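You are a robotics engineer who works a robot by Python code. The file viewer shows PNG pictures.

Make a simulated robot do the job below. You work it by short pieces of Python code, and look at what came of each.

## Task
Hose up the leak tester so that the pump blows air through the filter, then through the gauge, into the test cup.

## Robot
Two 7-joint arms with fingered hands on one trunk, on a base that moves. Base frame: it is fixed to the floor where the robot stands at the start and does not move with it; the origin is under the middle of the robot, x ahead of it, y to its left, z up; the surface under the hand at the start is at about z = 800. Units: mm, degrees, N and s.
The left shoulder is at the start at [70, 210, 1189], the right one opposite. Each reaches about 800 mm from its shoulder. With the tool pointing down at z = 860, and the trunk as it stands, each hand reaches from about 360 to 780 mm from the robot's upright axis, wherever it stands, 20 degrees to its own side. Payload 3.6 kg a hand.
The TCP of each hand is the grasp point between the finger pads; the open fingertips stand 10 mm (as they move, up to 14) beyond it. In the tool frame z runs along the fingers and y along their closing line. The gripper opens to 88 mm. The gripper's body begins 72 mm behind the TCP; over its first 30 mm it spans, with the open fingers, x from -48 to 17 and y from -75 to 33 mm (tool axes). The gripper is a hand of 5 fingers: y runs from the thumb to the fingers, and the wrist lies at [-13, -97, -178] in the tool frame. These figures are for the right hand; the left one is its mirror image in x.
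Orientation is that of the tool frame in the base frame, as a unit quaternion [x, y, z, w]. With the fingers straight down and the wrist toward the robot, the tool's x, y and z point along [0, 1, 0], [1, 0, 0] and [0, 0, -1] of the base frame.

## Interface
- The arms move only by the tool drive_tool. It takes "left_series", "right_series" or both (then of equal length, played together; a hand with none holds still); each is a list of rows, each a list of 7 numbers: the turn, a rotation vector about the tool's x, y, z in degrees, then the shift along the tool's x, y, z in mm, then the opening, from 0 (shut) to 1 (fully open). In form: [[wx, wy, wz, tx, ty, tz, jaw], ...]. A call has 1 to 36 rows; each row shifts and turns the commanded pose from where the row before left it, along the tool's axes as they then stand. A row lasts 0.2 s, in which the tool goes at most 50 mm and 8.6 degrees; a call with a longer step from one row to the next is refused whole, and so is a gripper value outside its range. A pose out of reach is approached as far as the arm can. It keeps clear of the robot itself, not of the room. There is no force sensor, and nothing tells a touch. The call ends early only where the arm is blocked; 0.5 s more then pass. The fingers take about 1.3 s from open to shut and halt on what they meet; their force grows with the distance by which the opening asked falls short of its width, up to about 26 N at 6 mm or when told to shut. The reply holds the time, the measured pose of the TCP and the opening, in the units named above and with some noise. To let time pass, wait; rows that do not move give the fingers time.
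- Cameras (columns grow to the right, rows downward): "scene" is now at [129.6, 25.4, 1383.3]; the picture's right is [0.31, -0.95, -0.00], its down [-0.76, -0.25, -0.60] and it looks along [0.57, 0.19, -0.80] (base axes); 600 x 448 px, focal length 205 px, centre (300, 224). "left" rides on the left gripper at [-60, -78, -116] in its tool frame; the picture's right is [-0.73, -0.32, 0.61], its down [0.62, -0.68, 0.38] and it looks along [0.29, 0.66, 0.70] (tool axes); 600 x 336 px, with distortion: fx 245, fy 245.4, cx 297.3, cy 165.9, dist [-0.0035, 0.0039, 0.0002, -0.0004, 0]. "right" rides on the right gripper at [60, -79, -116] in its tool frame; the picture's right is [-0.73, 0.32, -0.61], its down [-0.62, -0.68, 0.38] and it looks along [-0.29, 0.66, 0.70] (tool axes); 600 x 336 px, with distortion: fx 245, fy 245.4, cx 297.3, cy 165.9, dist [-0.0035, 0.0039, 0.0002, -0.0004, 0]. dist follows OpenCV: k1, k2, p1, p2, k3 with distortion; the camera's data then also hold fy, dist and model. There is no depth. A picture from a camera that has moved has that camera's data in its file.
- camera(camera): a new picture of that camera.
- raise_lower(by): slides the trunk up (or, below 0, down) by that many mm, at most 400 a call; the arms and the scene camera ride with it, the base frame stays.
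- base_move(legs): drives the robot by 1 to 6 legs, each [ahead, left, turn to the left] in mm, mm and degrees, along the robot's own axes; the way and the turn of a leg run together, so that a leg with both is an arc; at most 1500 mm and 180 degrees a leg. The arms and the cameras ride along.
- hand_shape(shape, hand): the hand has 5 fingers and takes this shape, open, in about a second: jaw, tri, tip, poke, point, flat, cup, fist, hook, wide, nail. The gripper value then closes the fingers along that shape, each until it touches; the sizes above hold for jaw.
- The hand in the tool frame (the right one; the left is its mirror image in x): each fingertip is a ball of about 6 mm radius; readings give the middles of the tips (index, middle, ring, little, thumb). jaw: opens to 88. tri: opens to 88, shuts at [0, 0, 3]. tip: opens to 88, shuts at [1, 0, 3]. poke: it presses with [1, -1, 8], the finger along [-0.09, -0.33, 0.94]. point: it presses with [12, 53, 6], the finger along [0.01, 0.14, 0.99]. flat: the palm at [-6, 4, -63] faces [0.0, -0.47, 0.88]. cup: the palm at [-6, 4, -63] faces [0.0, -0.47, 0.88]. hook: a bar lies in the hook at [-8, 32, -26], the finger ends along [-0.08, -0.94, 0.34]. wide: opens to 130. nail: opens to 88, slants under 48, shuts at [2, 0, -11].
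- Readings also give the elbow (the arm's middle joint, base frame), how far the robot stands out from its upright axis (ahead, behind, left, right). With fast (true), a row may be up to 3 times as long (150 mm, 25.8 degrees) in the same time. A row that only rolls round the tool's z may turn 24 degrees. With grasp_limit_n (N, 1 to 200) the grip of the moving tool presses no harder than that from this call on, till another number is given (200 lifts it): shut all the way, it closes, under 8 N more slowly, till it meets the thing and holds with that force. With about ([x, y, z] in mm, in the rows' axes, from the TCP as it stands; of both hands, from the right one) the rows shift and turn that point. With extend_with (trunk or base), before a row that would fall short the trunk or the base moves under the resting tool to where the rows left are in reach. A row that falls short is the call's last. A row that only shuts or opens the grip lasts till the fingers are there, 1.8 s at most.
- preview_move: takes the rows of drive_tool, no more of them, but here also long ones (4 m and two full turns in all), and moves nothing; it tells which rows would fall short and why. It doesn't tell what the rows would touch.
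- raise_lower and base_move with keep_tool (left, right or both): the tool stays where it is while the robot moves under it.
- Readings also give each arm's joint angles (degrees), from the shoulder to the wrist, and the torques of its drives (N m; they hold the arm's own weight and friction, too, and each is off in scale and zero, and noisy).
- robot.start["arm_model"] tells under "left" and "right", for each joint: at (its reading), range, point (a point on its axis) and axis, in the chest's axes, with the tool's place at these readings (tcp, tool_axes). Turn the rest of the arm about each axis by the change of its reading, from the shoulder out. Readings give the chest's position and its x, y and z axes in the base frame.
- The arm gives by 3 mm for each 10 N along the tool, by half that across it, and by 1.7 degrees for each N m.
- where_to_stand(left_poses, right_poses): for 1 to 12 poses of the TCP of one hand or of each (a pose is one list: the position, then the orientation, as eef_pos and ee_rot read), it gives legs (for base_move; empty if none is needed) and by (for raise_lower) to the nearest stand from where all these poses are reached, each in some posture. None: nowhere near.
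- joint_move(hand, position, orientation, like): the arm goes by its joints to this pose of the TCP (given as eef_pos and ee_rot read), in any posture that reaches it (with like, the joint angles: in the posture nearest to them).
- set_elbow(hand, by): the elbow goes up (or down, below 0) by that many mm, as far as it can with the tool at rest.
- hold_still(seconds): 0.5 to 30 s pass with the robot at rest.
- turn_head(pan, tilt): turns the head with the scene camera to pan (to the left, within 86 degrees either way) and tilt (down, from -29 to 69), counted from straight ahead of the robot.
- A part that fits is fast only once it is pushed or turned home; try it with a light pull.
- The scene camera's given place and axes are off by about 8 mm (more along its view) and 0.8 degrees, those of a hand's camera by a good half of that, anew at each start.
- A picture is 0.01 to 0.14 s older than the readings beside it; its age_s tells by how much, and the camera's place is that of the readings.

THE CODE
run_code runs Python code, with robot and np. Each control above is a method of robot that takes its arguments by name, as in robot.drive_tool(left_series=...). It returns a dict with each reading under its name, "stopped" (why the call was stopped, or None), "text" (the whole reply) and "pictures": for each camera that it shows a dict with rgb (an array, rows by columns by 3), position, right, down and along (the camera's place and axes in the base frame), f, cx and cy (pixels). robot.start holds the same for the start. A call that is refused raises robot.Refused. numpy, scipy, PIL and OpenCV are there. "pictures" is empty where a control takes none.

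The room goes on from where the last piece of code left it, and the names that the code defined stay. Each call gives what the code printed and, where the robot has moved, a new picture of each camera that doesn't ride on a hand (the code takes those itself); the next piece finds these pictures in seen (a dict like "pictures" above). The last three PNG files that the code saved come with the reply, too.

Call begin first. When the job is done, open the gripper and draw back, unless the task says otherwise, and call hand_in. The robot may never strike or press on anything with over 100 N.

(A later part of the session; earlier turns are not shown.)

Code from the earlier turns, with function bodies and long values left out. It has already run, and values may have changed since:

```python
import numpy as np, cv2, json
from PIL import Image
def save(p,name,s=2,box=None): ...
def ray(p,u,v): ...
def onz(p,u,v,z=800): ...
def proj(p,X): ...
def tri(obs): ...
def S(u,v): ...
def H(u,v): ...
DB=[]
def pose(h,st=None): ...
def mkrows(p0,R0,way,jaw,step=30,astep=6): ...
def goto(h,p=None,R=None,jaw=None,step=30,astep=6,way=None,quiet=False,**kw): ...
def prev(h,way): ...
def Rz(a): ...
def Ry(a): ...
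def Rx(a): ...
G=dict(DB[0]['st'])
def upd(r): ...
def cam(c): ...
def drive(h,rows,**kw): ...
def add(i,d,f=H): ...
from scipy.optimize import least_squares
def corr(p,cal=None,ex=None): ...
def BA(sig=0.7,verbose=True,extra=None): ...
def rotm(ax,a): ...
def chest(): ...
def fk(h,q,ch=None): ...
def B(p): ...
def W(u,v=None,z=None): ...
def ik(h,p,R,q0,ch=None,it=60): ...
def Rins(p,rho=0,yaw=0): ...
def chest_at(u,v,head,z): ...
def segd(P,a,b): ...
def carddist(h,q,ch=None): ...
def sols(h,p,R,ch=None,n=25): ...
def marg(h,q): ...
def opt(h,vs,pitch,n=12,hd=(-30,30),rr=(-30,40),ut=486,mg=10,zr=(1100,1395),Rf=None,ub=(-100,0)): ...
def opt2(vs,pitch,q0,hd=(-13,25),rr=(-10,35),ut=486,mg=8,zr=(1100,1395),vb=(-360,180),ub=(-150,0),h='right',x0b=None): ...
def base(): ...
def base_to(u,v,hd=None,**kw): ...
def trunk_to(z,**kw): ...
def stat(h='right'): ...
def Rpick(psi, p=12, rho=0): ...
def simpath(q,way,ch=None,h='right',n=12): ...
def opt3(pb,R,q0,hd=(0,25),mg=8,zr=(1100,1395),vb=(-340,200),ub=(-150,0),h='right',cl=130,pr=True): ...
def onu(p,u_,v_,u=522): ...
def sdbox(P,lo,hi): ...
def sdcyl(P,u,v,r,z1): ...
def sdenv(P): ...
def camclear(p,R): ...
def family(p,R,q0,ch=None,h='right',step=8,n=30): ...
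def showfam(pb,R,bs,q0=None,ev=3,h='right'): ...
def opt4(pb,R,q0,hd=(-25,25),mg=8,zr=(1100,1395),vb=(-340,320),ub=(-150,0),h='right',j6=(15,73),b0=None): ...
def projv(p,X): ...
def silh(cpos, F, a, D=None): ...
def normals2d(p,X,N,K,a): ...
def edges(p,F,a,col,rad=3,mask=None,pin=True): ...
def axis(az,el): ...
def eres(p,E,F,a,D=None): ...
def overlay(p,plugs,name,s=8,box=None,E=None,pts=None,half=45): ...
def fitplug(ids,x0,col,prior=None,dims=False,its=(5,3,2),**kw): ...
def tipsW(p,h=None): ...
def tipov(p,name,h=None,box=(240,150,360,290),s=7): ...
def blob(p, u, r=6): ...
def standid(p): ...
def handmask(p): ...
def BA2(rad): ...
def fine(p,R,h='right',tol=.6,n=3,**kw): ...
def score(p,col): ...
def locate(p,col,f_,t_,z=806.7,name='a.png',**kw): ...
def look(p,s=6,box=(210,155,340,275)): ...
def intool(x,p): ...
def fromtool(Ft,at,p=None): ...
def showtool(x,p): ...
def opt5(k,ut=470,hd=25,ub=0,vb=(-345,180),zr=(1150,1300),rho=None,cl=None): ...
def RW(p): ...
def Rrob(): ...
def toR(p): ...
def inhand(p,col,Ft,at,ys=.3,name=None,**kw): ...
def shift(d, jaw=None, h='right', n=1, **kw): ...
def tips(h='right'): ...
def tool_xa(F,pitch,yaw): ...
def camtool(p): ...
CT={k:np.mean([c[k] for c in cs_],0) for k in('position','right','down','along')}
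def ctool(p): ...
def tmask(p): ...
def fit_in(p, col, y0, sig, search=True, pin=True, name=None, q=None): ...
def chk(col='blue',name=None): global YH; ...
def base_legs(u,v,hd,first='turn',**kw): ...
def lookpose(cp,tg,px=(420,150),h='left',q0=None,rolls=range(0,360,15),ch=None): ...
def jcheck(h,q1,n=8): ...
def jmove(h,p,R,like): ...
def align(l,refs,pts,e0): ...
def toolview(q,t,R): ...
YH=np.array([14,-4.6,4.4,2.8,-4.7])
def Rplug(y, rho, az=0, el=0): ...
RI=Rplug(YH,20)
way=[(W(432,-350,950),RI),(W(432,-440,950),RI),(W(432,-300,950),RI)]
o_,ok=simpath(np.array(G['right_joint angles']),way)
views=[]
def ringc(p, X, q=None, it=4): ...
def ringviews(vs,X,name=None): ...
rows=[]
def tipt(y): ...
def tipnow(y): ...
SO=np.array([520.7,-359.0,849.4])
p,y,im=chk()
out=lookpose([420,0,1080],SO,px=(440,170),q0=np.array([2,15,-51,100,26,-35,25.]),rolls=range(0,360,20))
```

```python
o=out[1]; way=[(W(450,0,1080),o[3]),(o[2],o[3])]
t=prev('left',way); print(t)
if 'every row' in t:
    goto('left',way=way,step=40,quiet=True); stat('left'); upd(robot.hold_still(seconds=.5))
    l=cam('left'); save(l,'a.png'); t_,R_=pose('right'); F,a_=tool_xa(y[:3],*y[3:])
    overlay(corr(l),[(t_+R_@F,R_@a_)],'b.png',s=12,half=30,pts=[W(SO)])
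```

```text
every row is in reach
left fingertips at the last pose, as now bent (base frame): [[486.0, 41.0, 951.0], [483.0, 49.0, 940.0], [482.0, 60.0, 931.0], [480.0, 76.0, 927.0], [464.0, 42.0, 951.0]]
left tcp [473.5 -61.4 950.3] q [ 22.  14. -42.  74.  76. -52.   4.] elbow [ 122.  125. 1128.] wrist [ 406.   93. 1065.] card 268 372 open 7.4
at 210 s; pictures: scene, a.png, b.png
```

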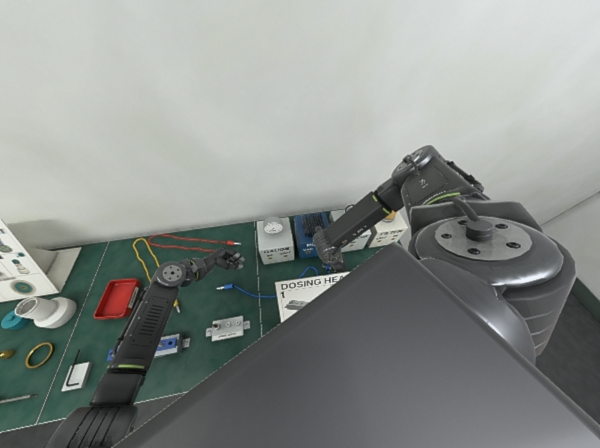

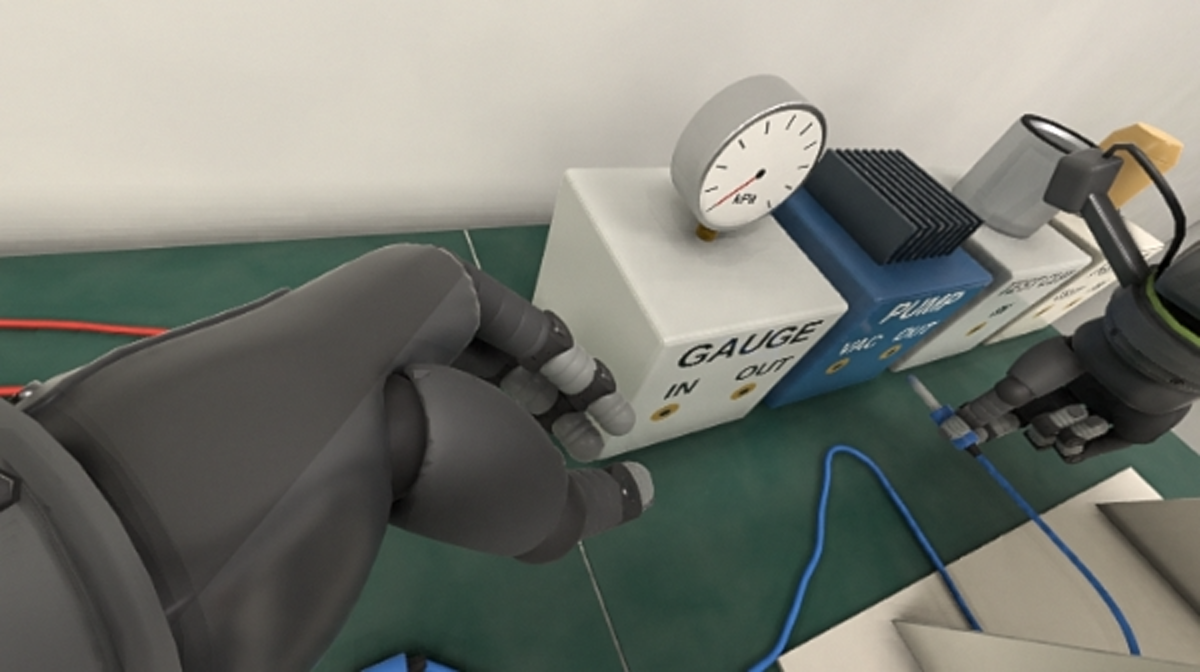

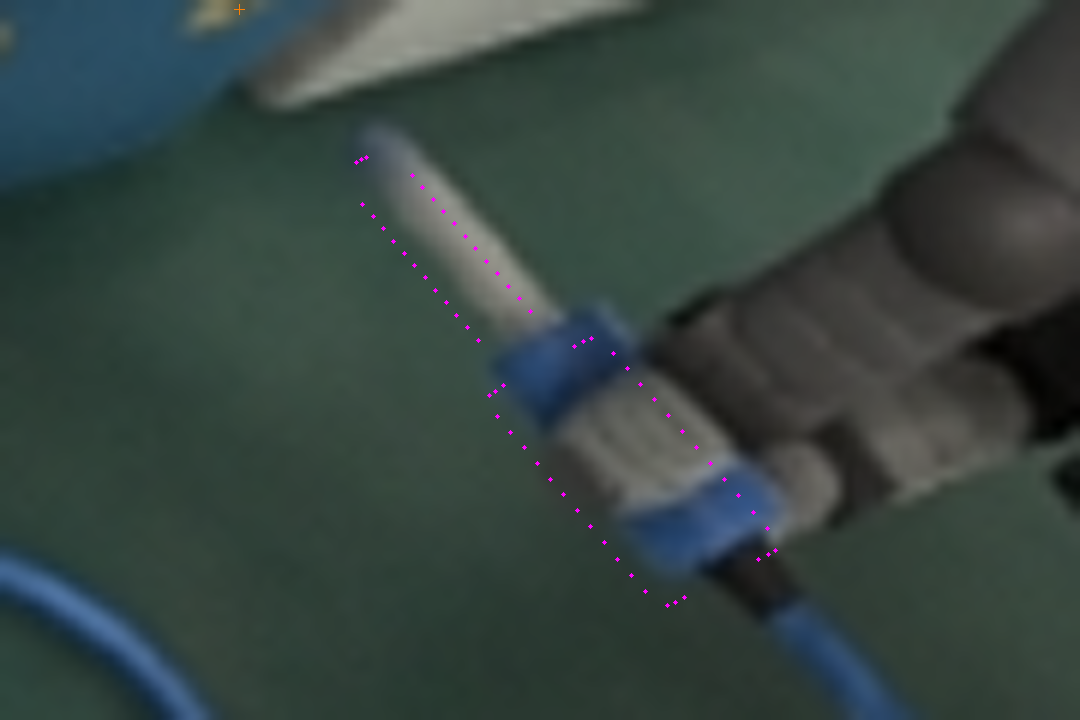

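```python
def toolpose(p):
    qr=corr(p); Rc=np.array([qr['right'],qr['down'],qr['along']]).T@np.linalg.inv(np.array([CT['right'],CT['down'],CT['along']]).T)
    U,_,Vt=np.linalg.svd(Rc); Rc=U@Vt; return qr['position']-Rc@CT['position'],Rc
def rel(p,y,SO):
    q=corr(p); c=ringc(p,W(SO)); S_=B(onz(q,*c,SO[2])); t,R=toolpose(p); F,a=tool_xa(y[:3],*y[3:]); T=B(t+R@(F+30*a)); ab=B(R@a)
    print('socket',S_,'tip',T,'d',S_-T,'axis az %.1f el %.1f'%(np.degrees(np.arctan2(ab[1],ab[0])),np.degrees(np.arcsin(ab[2])))); return S_-T,S_
def relleft(l,p,y,S_,col,name='b.png'):
    q=corr(l); c=ringc(l,W(S_)); off=c-projv(q,W(S_)); q['cx']+=off[0]; q['cy']+=off[1]
    t,R=toolpose(p); F,a=tool_xa(y[:3],*y[3:]); F=t+R@F; a=R@a; d=np.zeros(2)
    ray_=(F+30*a)-corr(p)['position']; ray_/=-ray_[2]
    for rad in(3,2,2):
        E=edges(q,F+d[0]*-ray_+d[1]*a,a,col,rad)
        E=[e for e in E if e[3]==2 or (e[3]==1)]
        d=least_squares(lambda d:np.r_[eres(q,E,F+d[0]*-ray_+d[1]*a,a)/.4,d/3],d,loss='soft_l1').x
    print('left: off',off,'plug higher than thought by %.1f, ahead by %.1f'%tuple(d),len(E))
    c0=projv(q,F+20*a).round().astype(int)
    overlay(q,[(F+d[0]*-ray_+d[1]*a,a)],name,14,(c0[0]-35,c0[1]-28,c0[0]+35,c0[1]+28),E=E,pts=[W(S_)]); return d
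p,y,im=chk(); d,S_=rel(p,y,SO); relleft(l,p,y,S_,'blue')
shift([d[0]-10,d[1],d[2]],n=2); upd(robot.hold_still(seconds=.5))
p,y,im=chk(); d,S_=rel(p,y,SO); l=cam('left'); relleft(l,p,y,S_,'blue')
overlay(corr(p),[],'a.png',7,(170,130,330,260),pts=[W(S_)]);
```

```text
t 210.3 open 8.6 [  7.7   8.1   4.5  -6.6   8.4   2.6  -1.5 -14.7   3.3] F [13.2 -4.6  4.3] pitch 2.8 yaw -5.1 tip [43.1 -7.2  5.8] n 32 res 0.15
socket [ 519.7 -358.8  849.4] tip [ 497.7 -357.8  847.8] d [22.  -1.   1.6] axis az 0.5 el 0.3
left: off [ 1.5 -2.1] plug higher than thought by 1.0, ahead by 1.1 29
t 212.3 open 8.6 [  7.7   8.1   4.5  -6.6   8.4   2.6  -1.5 -14.7   3.3] F [12.4 -4.5  4.3] pitch 2.8 yaw -5.0 tip [42.3 -7.1  5.8] n 34 res 0.17
Traceback (most recent call last):
  File "code64", line 21, in <module>
    p,y,im=chk(); d,S_=rel(p,y,SO); l=cam('left'); relleft(l,p,y,S_,'blue')
                       ~~~^^^^^^^^
  File "code64", line 6, in rel
    q=corr(p); c=ringc(p,W(SO)); S_=B(onz(q,*c,SO[2])); t,R=toolpose(p); F,a=tool_xa(y[:3],*y[3:]); T=B(t+R@(F+30*a)); ab=B(R@a)
                                      ~~~^^^^^^^^^^^^
TypeError: Value after * must be an iterable, not NoneType
at 212 s; pictures: scene, b.png
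```

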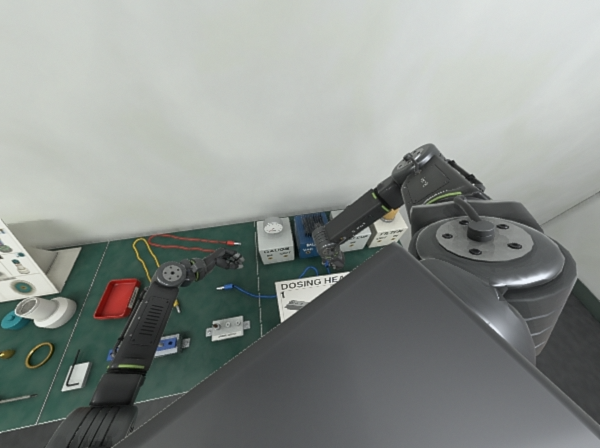

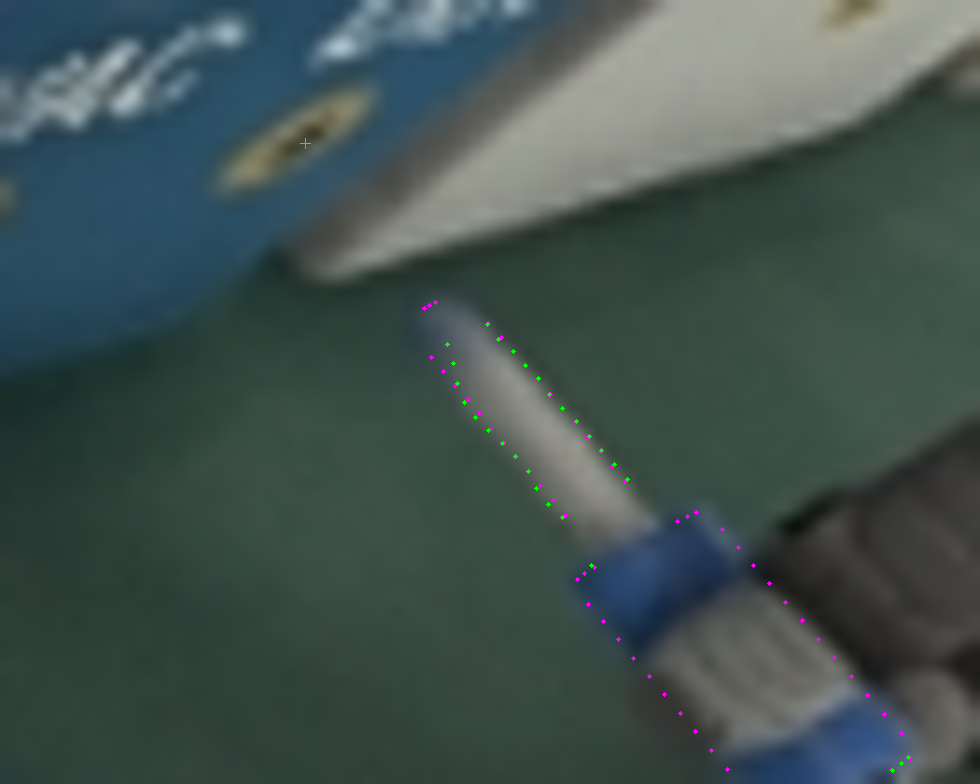

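```python
t,R=toolpose(p); print('tip by picture',B(t+R@tipt(y)),'by reading',tipnow(y))
overlay(corr(p),[],'a.png',7,(160,120,320,250),pts=[W(S_),W(S_+[0,10,0]),W(S_+[0,-10,0])]+[W(B(t+R@tipt(y))+[d_,0,0]) for d_ in(0,5)])
l=cam('left'); relleft(l,p,y,S_,'blue')
```

```text
tip by picture [ 508.  -359.4  850.3] by reading [ 506.9 -357.8  853. ]
left: off [ 0.9 -2.4] plug higher than thought by 1.0, ahead by 1.4 27
at 212 s; pictures: a.png, b.png
```

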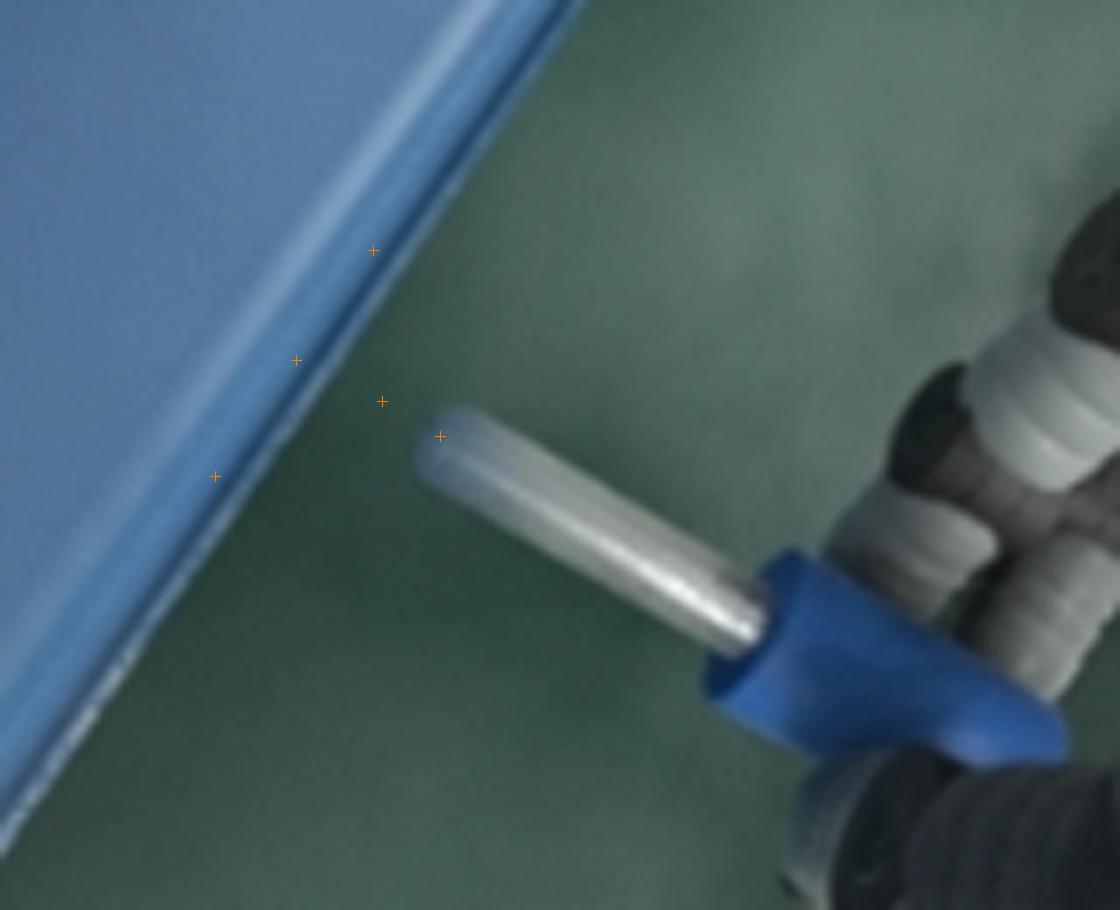

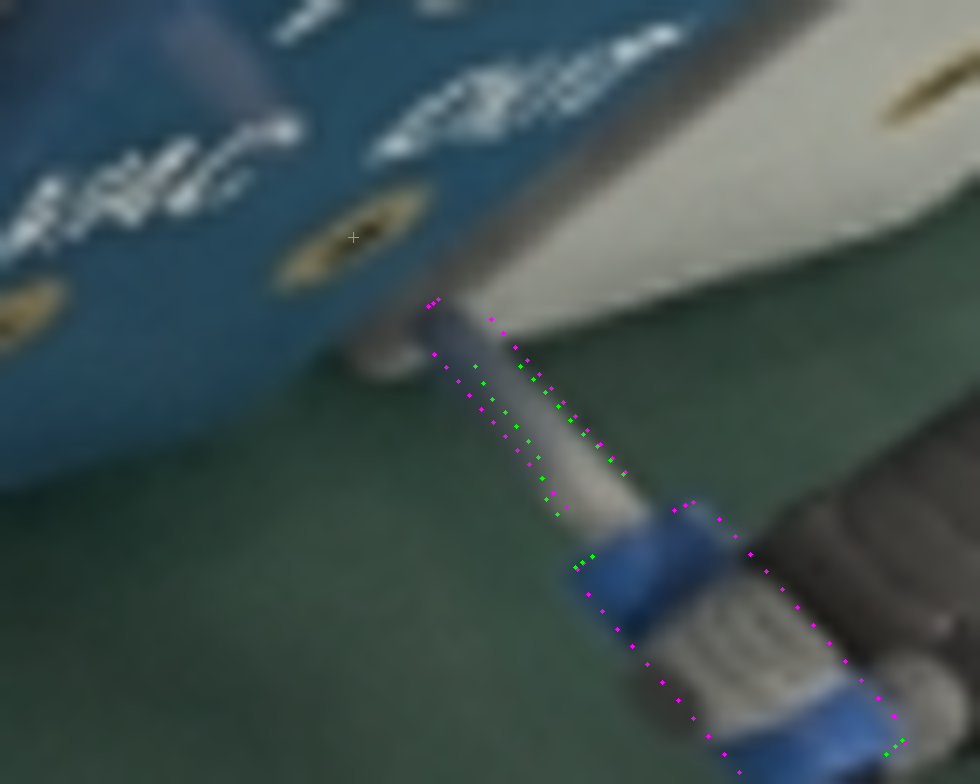

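```python
def both(S_,name='a.png',half=30):
    l=cam('left'); p=cam('right'); q=corr(l); c=(projv(q,W(S_+[-15,0,0]))+OFF).round().astype(int)
    im1=overlay(q,[],None,12,(c[0]-half,c[1]-half,c[0]+half,c[1]+half)); im2=look(p,6)
    im=np.hstack([cv2.resize(im1,(720,720)),im2])
    if name: Image.fromarray(im).save(name)
    return l,p,im
OFF=np.array([1.2,-2.2])
shift([7,-.3,-1.5],n=2); upd(robot.hold_still(seconds=.5)); print(tipnow(YH))
l,p,im=both(S_)
```

```text
[ 516.2 -358.7  850.4]
at 214 s; pictures: scene, a.png
```

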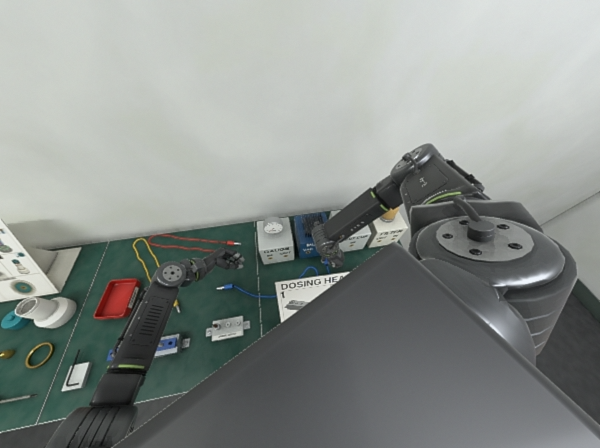

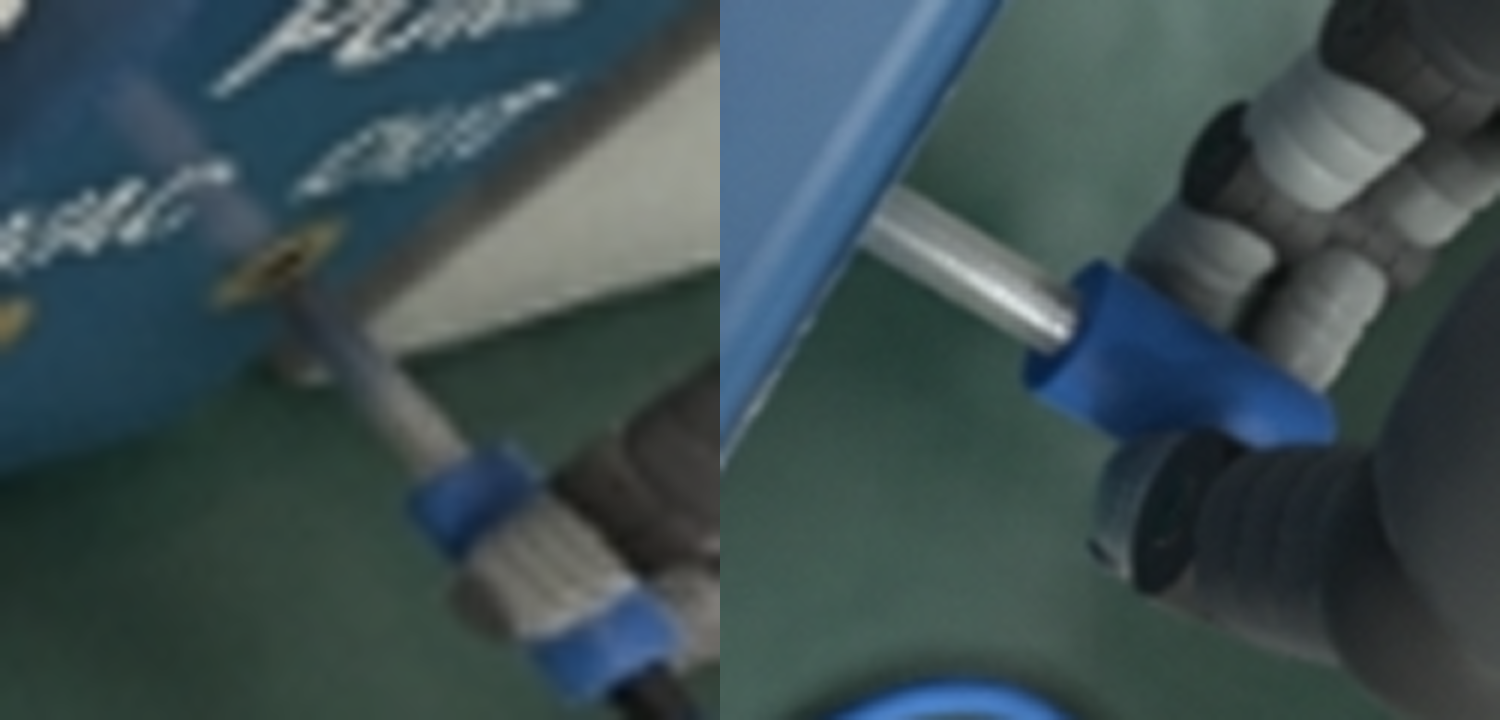

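```python
ims=[]
for i in range(2):
    shift([5,0,0],n=2); print(tipnow(YH),G['right_opening'],tips(),np.round(G['right_joint torques'],1))
    l,p,im=both(S_,None); ims.append(cv2.resize(im,None,fx=.7,fy=.7,interpolation=cv2.INTER_AREA))
Image.fromarray(np.vstack(ims)).save('a.png')
```

```text
[ 521.9 -359.1  849.8] 8.6 [  7.7   8.1   4.5  -6.6   8.4   2.6   0.2 -14.1   2.8] [ 6.5  3.2  3.6  0.8 -0.1  0.  -0.2]
[ 526.1 -358.8  849.4] 8.6 [  7.7   8.1   4.5  -6.6   8.4   2.6   0.2 -14.1   2.8] [ 7.2  2.9  3.4  0.6 -0.   0.  -0.2]
at 215 s; pictures: scene, a.png
```

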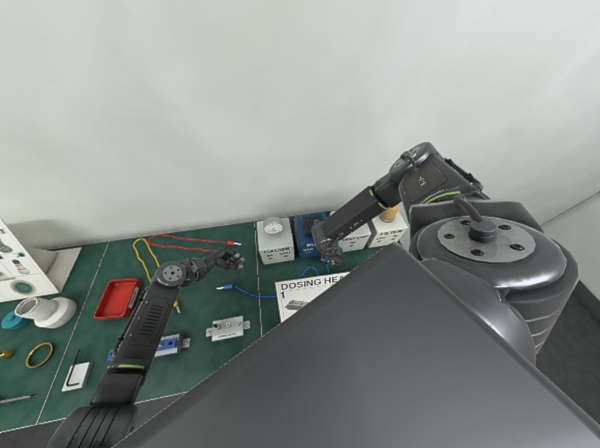

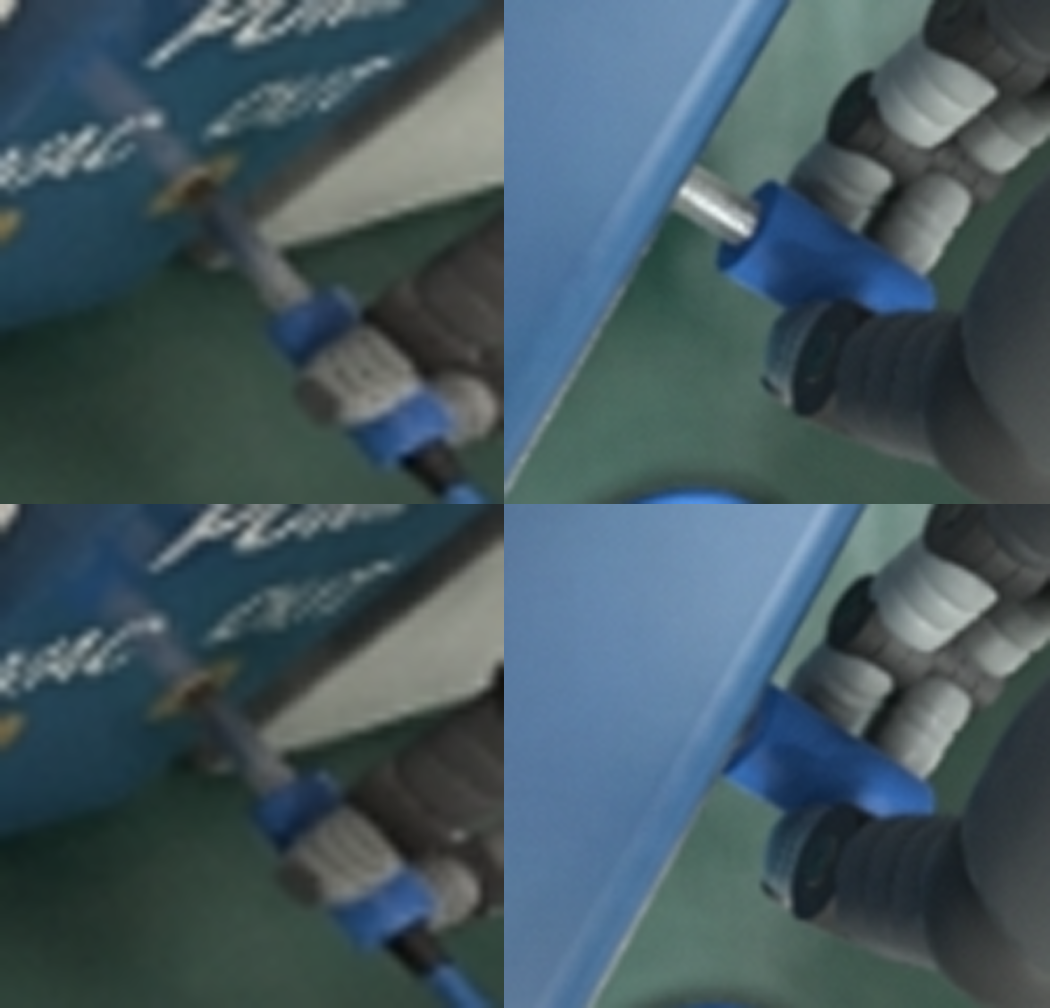

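```python
ims=[]
for i,d_ in enumerate((6,6,5,4)):
    shift([d_,0,0],n=2,grasp_limit_n=10); print(tipnow(YH),G['right_opening'],tips(),np.round(G['right_joint torques'],1))
    l,p,im=both(S_,None); ims.append(cv2.resize(im[:,:720],None,fx=.7,fy=.7,interpolation=cv2.INTER_AREA))
Image.fromarray(np.vstack([np.hstack(ims[:2]),np.hstack(ims[2:])])).save('a.png'); save(l,'b.png',4,(380,40,600,260))
```

```text
[ 531.5 -358.2  850.9] 7.1 [  8.2   7.7   3.9  -6.6   8.4   2.6  -1.  -13.3   3.1] [ 9.1  3.   4.8 -0.1 -0.5  0.  -0. ]
[ 538.4 -359.7  850.1] 7.2 [  8.2   7.7   3.9  -6.6   8.4   2.6  -1.  -13.3   3.1] [ 9.3  3.3  5.  -0.8 -0.7  0.1  0.1]
[ 540.5 -358.9  849.8] 5.9 [  8.1   7.    3.9  -6.6   8.4   2.6  -2.5 -12.9   3.7] [11.9  4.7  6.2 -2.  -1.2 -0.2  0.1]
[ 544.3 -359.8  850.4] 6.1 [  8.1   6.7   3.8  -8.4   8.6   2.8  -4.  -13.2   3.2] [12.6  4.1  7.  -2.8 -1.6 -0.2  0.1]
at 219 s; pictures: scene, a.png, b.png
```

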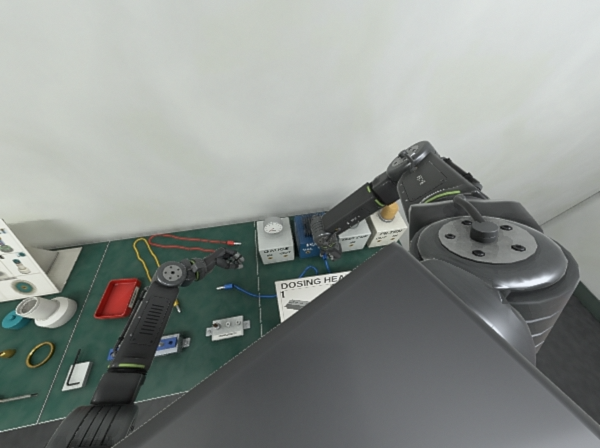

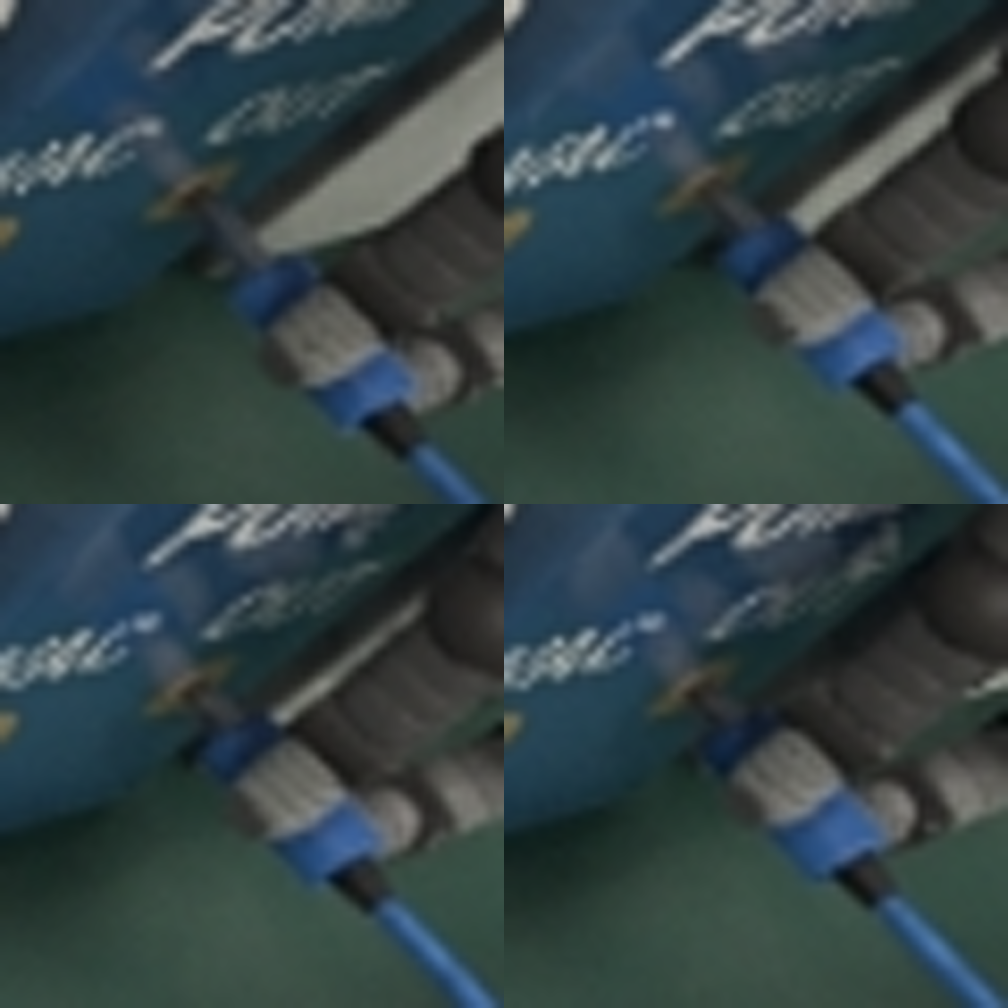

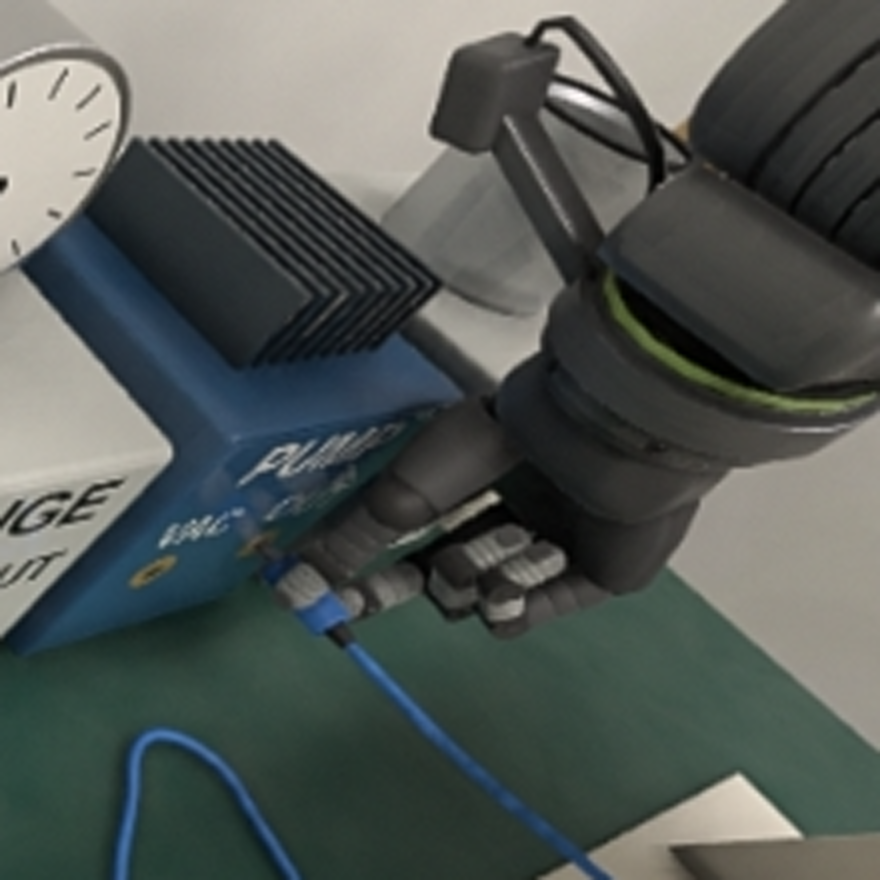

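```python
shift([-4,0,0],n=2); print(tipnow(YH),tips(),np.round(G['right_joint torques'],1))
shift([0,0,0],jaw=.28,n=2); upd(robot.hold_still(seconds=1)); print(tipnow(YH),tips(),np.round(G['right_joint torques'],1))
l,p,im=both(S_,'b.png')
PIN=pose('right')
shift([0,0,30],n=3); shift([-42,0,0],n=3); upd(robot.hold_still(seconds=.5)); stat()
p=cam('right'); overlay(corr(p),[],'a.png',7,(160,130,320,270),pts=[W(S_)]); l=cam('left'); save(l,'c.png',10,(410,145,500,225))
```

```text
[ 543.1 -359.2  850.8] [  8.1   6.7   3.8  -8.4   8.6   2.8  -1.6 -13.1   2.9] [ 9.1  4.4  5.2 -0.6 -0.9  0.1  0.1]
[ 544.2 -358.3  849.7] [  7.7  18.2   3.   -7.1  17.6   3.8  -0.3 -19.5   2.2] [ 7.3  4.   3.7  0.6 -0.1  0.1 -0.1]
right tcp [ 457.  -363.7  883.4] q [  62.   59. -122.  108. -130.   62.   10.] elbow [ 442. -529. 1303.] wrist [ 443. -334. 1085.] card 100 255 open 26.2
at 225 s; pictures: scene, b.png, a.png, c.png
```

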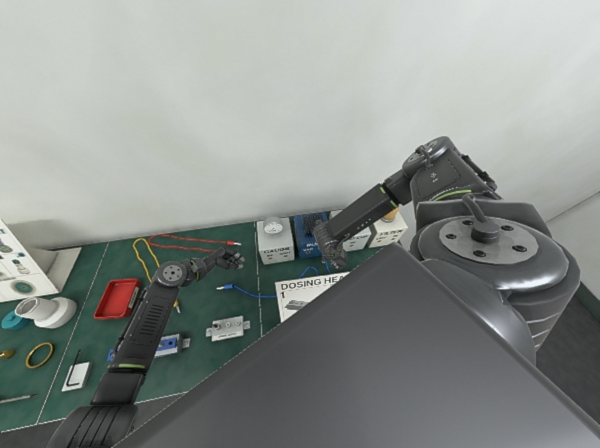

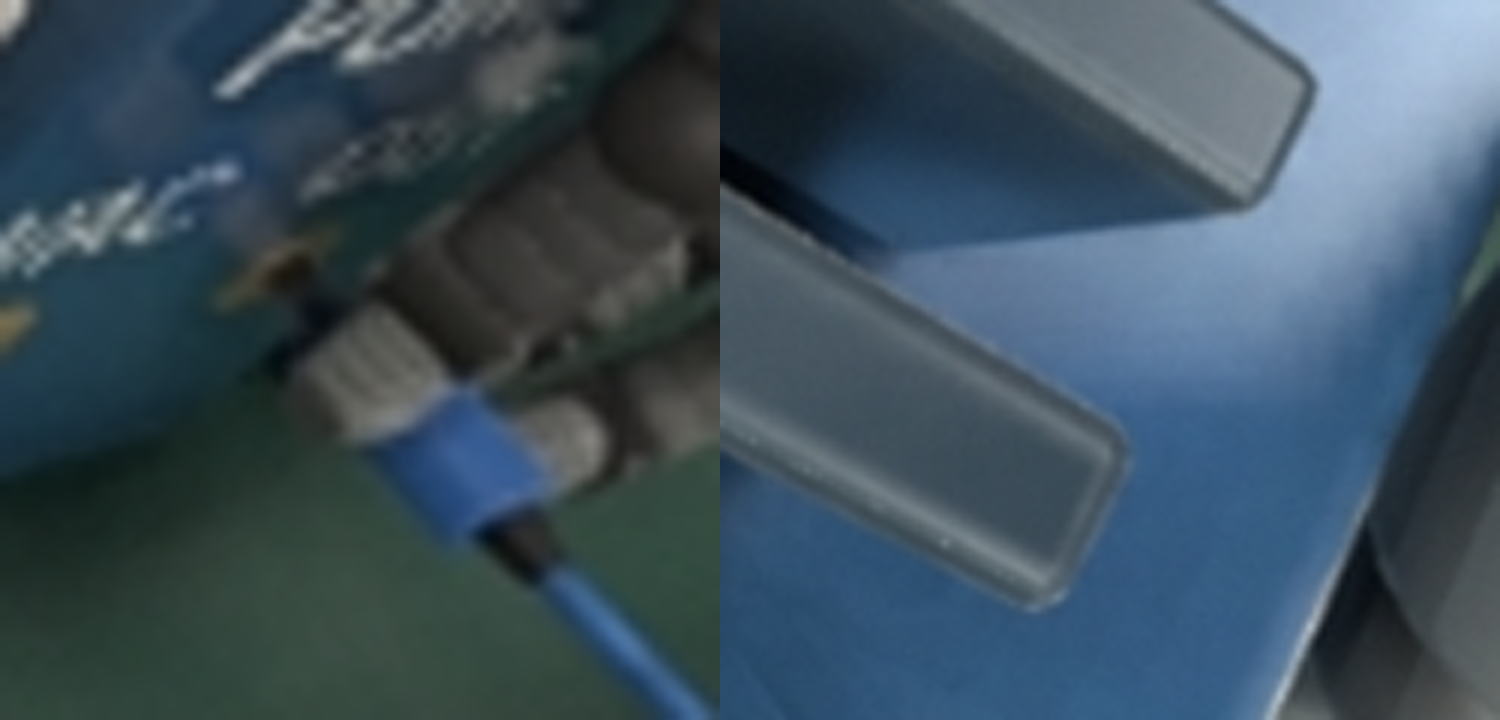

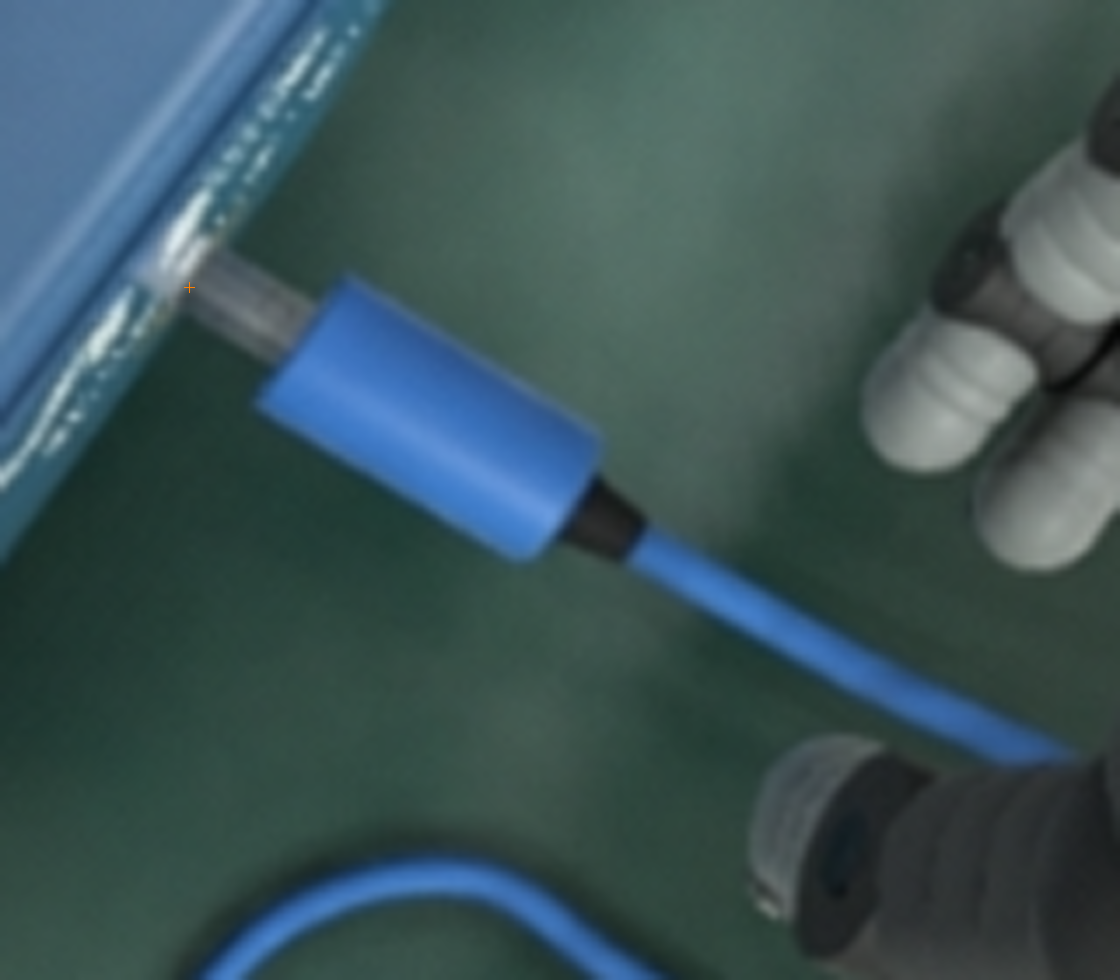

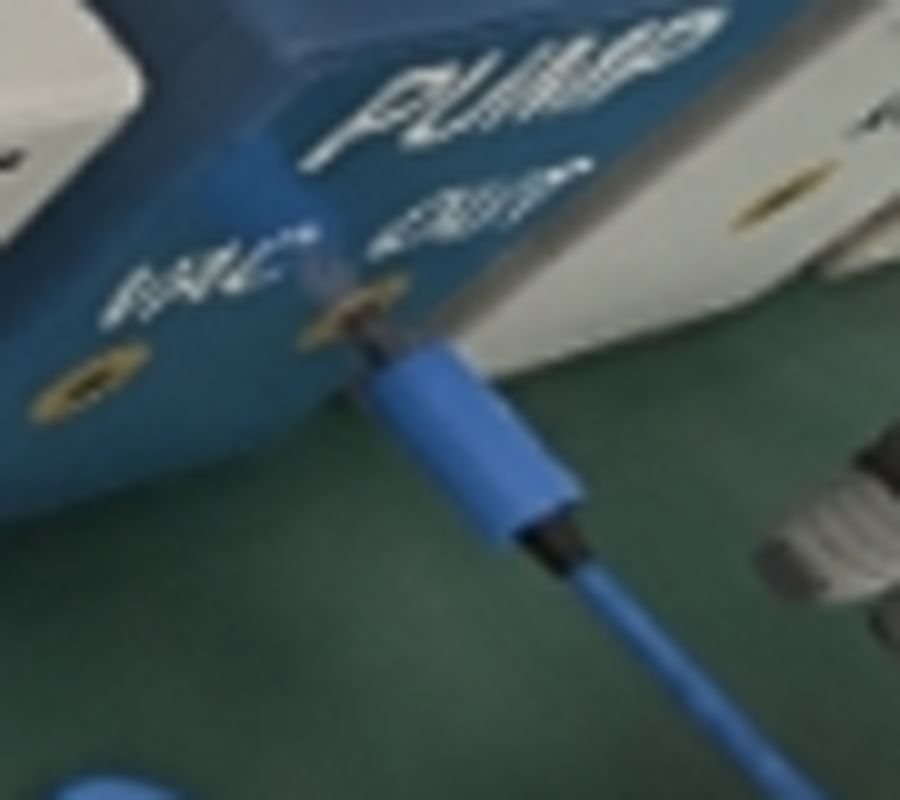

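```python
def seat(p,col,S_,name=None,g0=11):
    x,E=fitplug([p['id']],[S_[0]-g0,S_[1],S_[2],0,0],col,prior=lambda y:[(y[2]-S_[2])/.1,y[4]/.5],mask=lambda u,k:k>=2 or u[0]>275,its=(5,3,2),pin=False)
    if name: overlay(corr(p),[(W(x[:3]),axis(*x[3:5]))],name,7,E=E[0])
    return x
xs=seat(p,'blue',S_); print('gap',S_[0]-xs[0])
YG=np.array([14,-2.5,1.5,6,-2]); RG=Rplug(YG,20)
Tg=W(xs[0],xs[1],S_[2])-RG@YG[:3]
goto('right',Tg+RG@[0,0,-28],RG,quiet=True); goto('right',Tg,RG,step=7,quiet=True); upd(robot.hold_still(seconds=.5)); print(B(pose('right')[0]),B(Tg))
l,p,im0=both(S_,None)
shift([0,0,0],jaw=0,n=2,grasp_limit_n=20); print(B(pose('right')[0]),G['right_opening'],tips(),np.round(G['right_joint torques'],1))
l,p,im1=both(S_,None)
Image.fromarray(np.hstack([im0[:,:720],im1[:,:720]])).save('a.png')
```

```text
fit [ 509.2 -359.8  849.4   -0.5    0.1] n [35] med res 0.06
gap 10.471533669765961
[ 496.2 -362.1  847.2] [ 495.  -361.7  848.7]
[ 495.6 -361.7  845.8] 7.1 [  7.3   6.3   3.5  -4.8   5.6   1.8   0.2 -10.7   0.4] [ 8.3  4.5  4.3  0.1 -0.5  0.6  0. ]
at 230 s; pictures: scene, a.png
```

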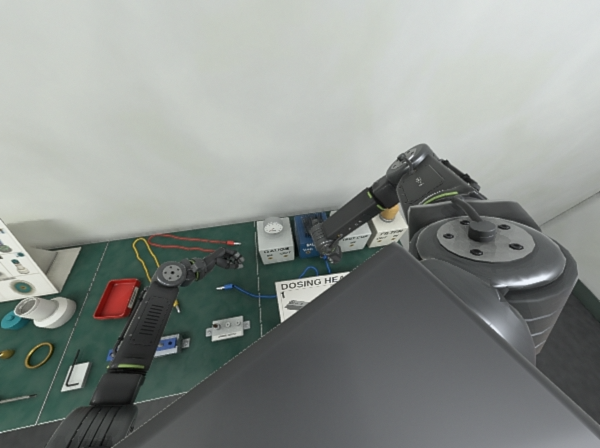

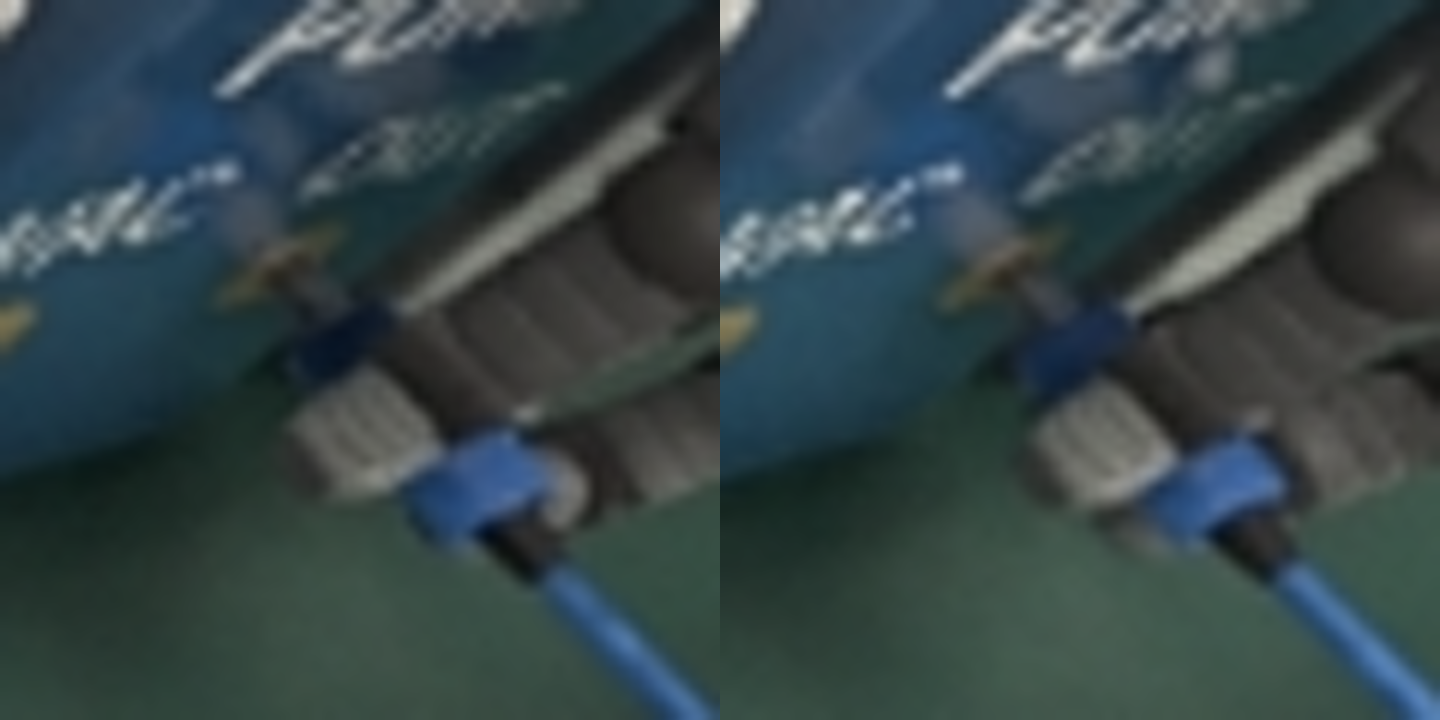

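```python
ims=[]
for i,d_ in enumerate((3,3,3,3)):
    shift([d_,0,0],n=2); print(B(pose('right')[0]),G['right_opening'],tips(),np.round(G['right_joint torques'],1))
    l,p,im=both(S_,None); ims.append(cv2.resize(im[:,:720],None,fx=.7,fy=.7,interpolation=cv2.INTER_AREA))
    if G['right_joint torques'][3]<-7: break
ims+=[np.zeros_like(ims[0])]*(4-len(ims))
Image.fromarray(np.vstack([np.hstack(ims[:2]),np.hstack(ims[2:])])).save('a.png')
```

```text
[ 497.6 -360.6  845.6] 5.7 [  7.3   6.3   3.5  -5.8   5.3   2.1  -0.8 -10.3   0.8] [11.2  5.5  5.3 -2.1 -1.1  0.9  0.1]
[ 497.2 -359.2  845.4] 5.2 [ 7.3  6.3  3.5 -5.8  5.3  2.1 -2.3 -9.8  0.9] [13.3  6.4  6.4 -3.  -1.6  1.1  0.2]
[ 499.2 -360.8  845.4] 5.0 [ 7.3  6.3  3.5 -5.4  4.3  2.7 -2.3 -9.8  0.9] [14.3  7.2  7.3 -4.2 -2.   1.2  0.3]
[ 503.4 -358.6  844.2] 4.7 [ 6.9  4.7  2.7 -5.   3.1  2.  -2.9 -8.2 -0.7] [15.8  9.   7.3 -4.6 -2.1  1.7  0.3]
at 233 s; pictures: scene, a.png
```

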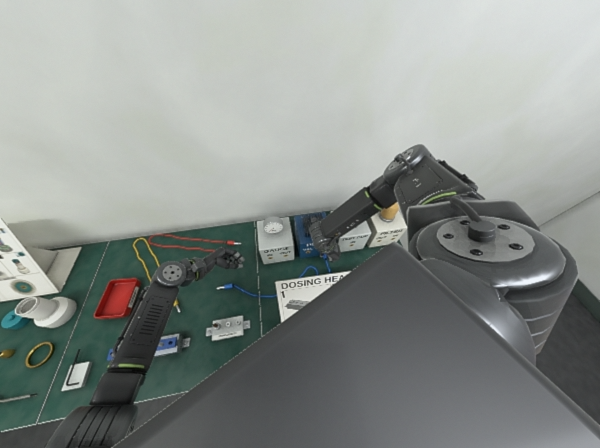

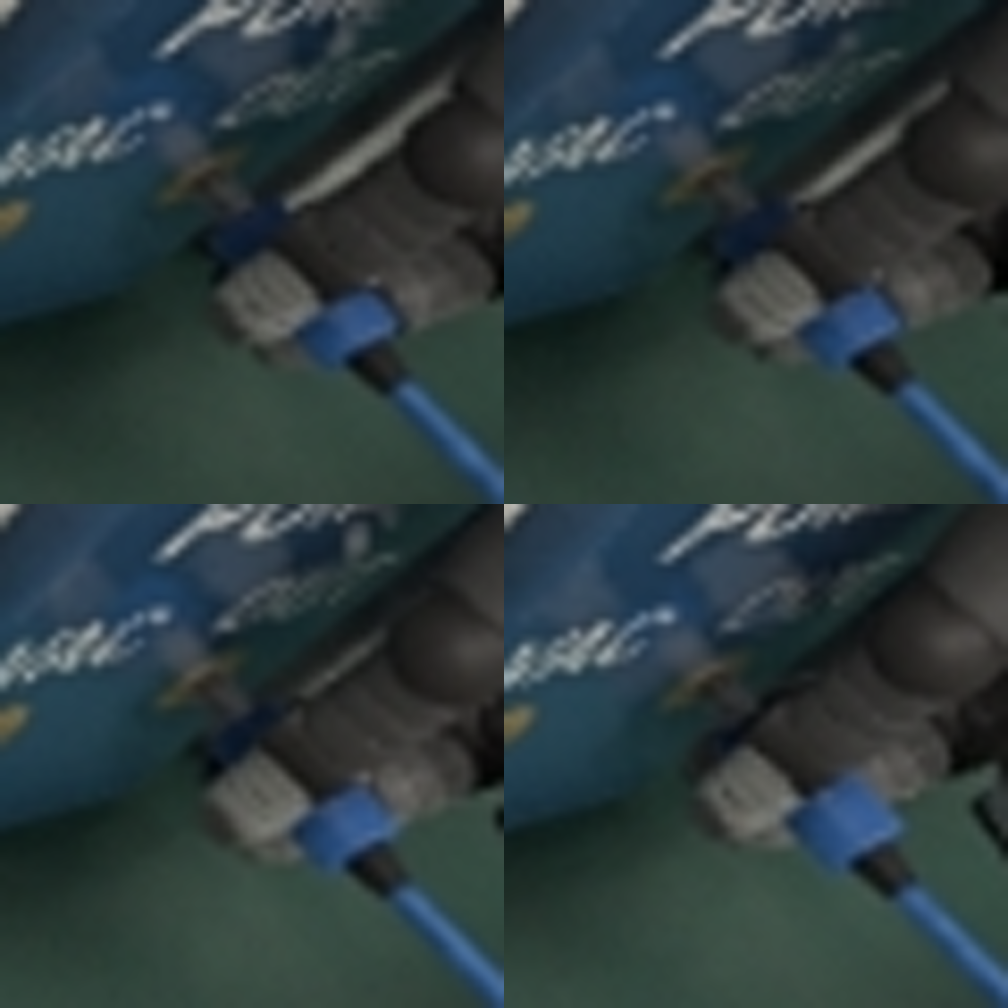

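```python
shift([-5,0,-1],n=2); shift([0,0,0],jaw=.28,n=2)
goto('right',W(457,-364,884),RI,way=[(pose('right')[0]+RG@[0,0,-30],RG),(W(452,-364,884),RI)],quiet=True); upd(robot.hold_still(seconds=.5))
p=cam('right'); xs=seat(p,'blue',S_,'a.png'); print('gap',S_[0]-xs[0])
def ringrow(l): return np.array([ringc(l,W(S_+[0,dv,0])) for dv in(60.5,-119,149)])
print([ringrow(d) for d in DB if d['cam']=='left'][-1] if False else '')
ls=[d for d in DB if d['cam']=='left']; l=cam('left')
for d in (ls[-18],ls[-7],l):
    with np.printoptions(precision=2): print(d['id'],ringrow(d).ravel())
```

```text
fit [ 510.1 -360.3  849.4    0.4   -0.3] n [36] med res 0.09
gap 9.562589833983452

Traceback (most recent call last):
  File "code72", line 9, in <module>
    with np.printoptions(precision=2): print(d['id'],ringrow(d).ravel())
                                                     ~~~~~~~^^^
  File "code72", line 5, in ringrow
    def ringrow(l): return np.array([ringc(l,W(S_+[0,dv,0])) for dv in(60.5,-119,149)])
                           ~~~~~~~~^^^^^^^^^^^^^^^^^^^^^^^^^^^^^^^^^^^^^^^^^^^^^^^^^^^^
ValueError: setting an array element with a sequence. The requested array has an inhomogeneous shape after 1 dimensions. The detected shape was (3,) + inhomogeneous part.
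at 237 s; pictures: scene, a.png
```

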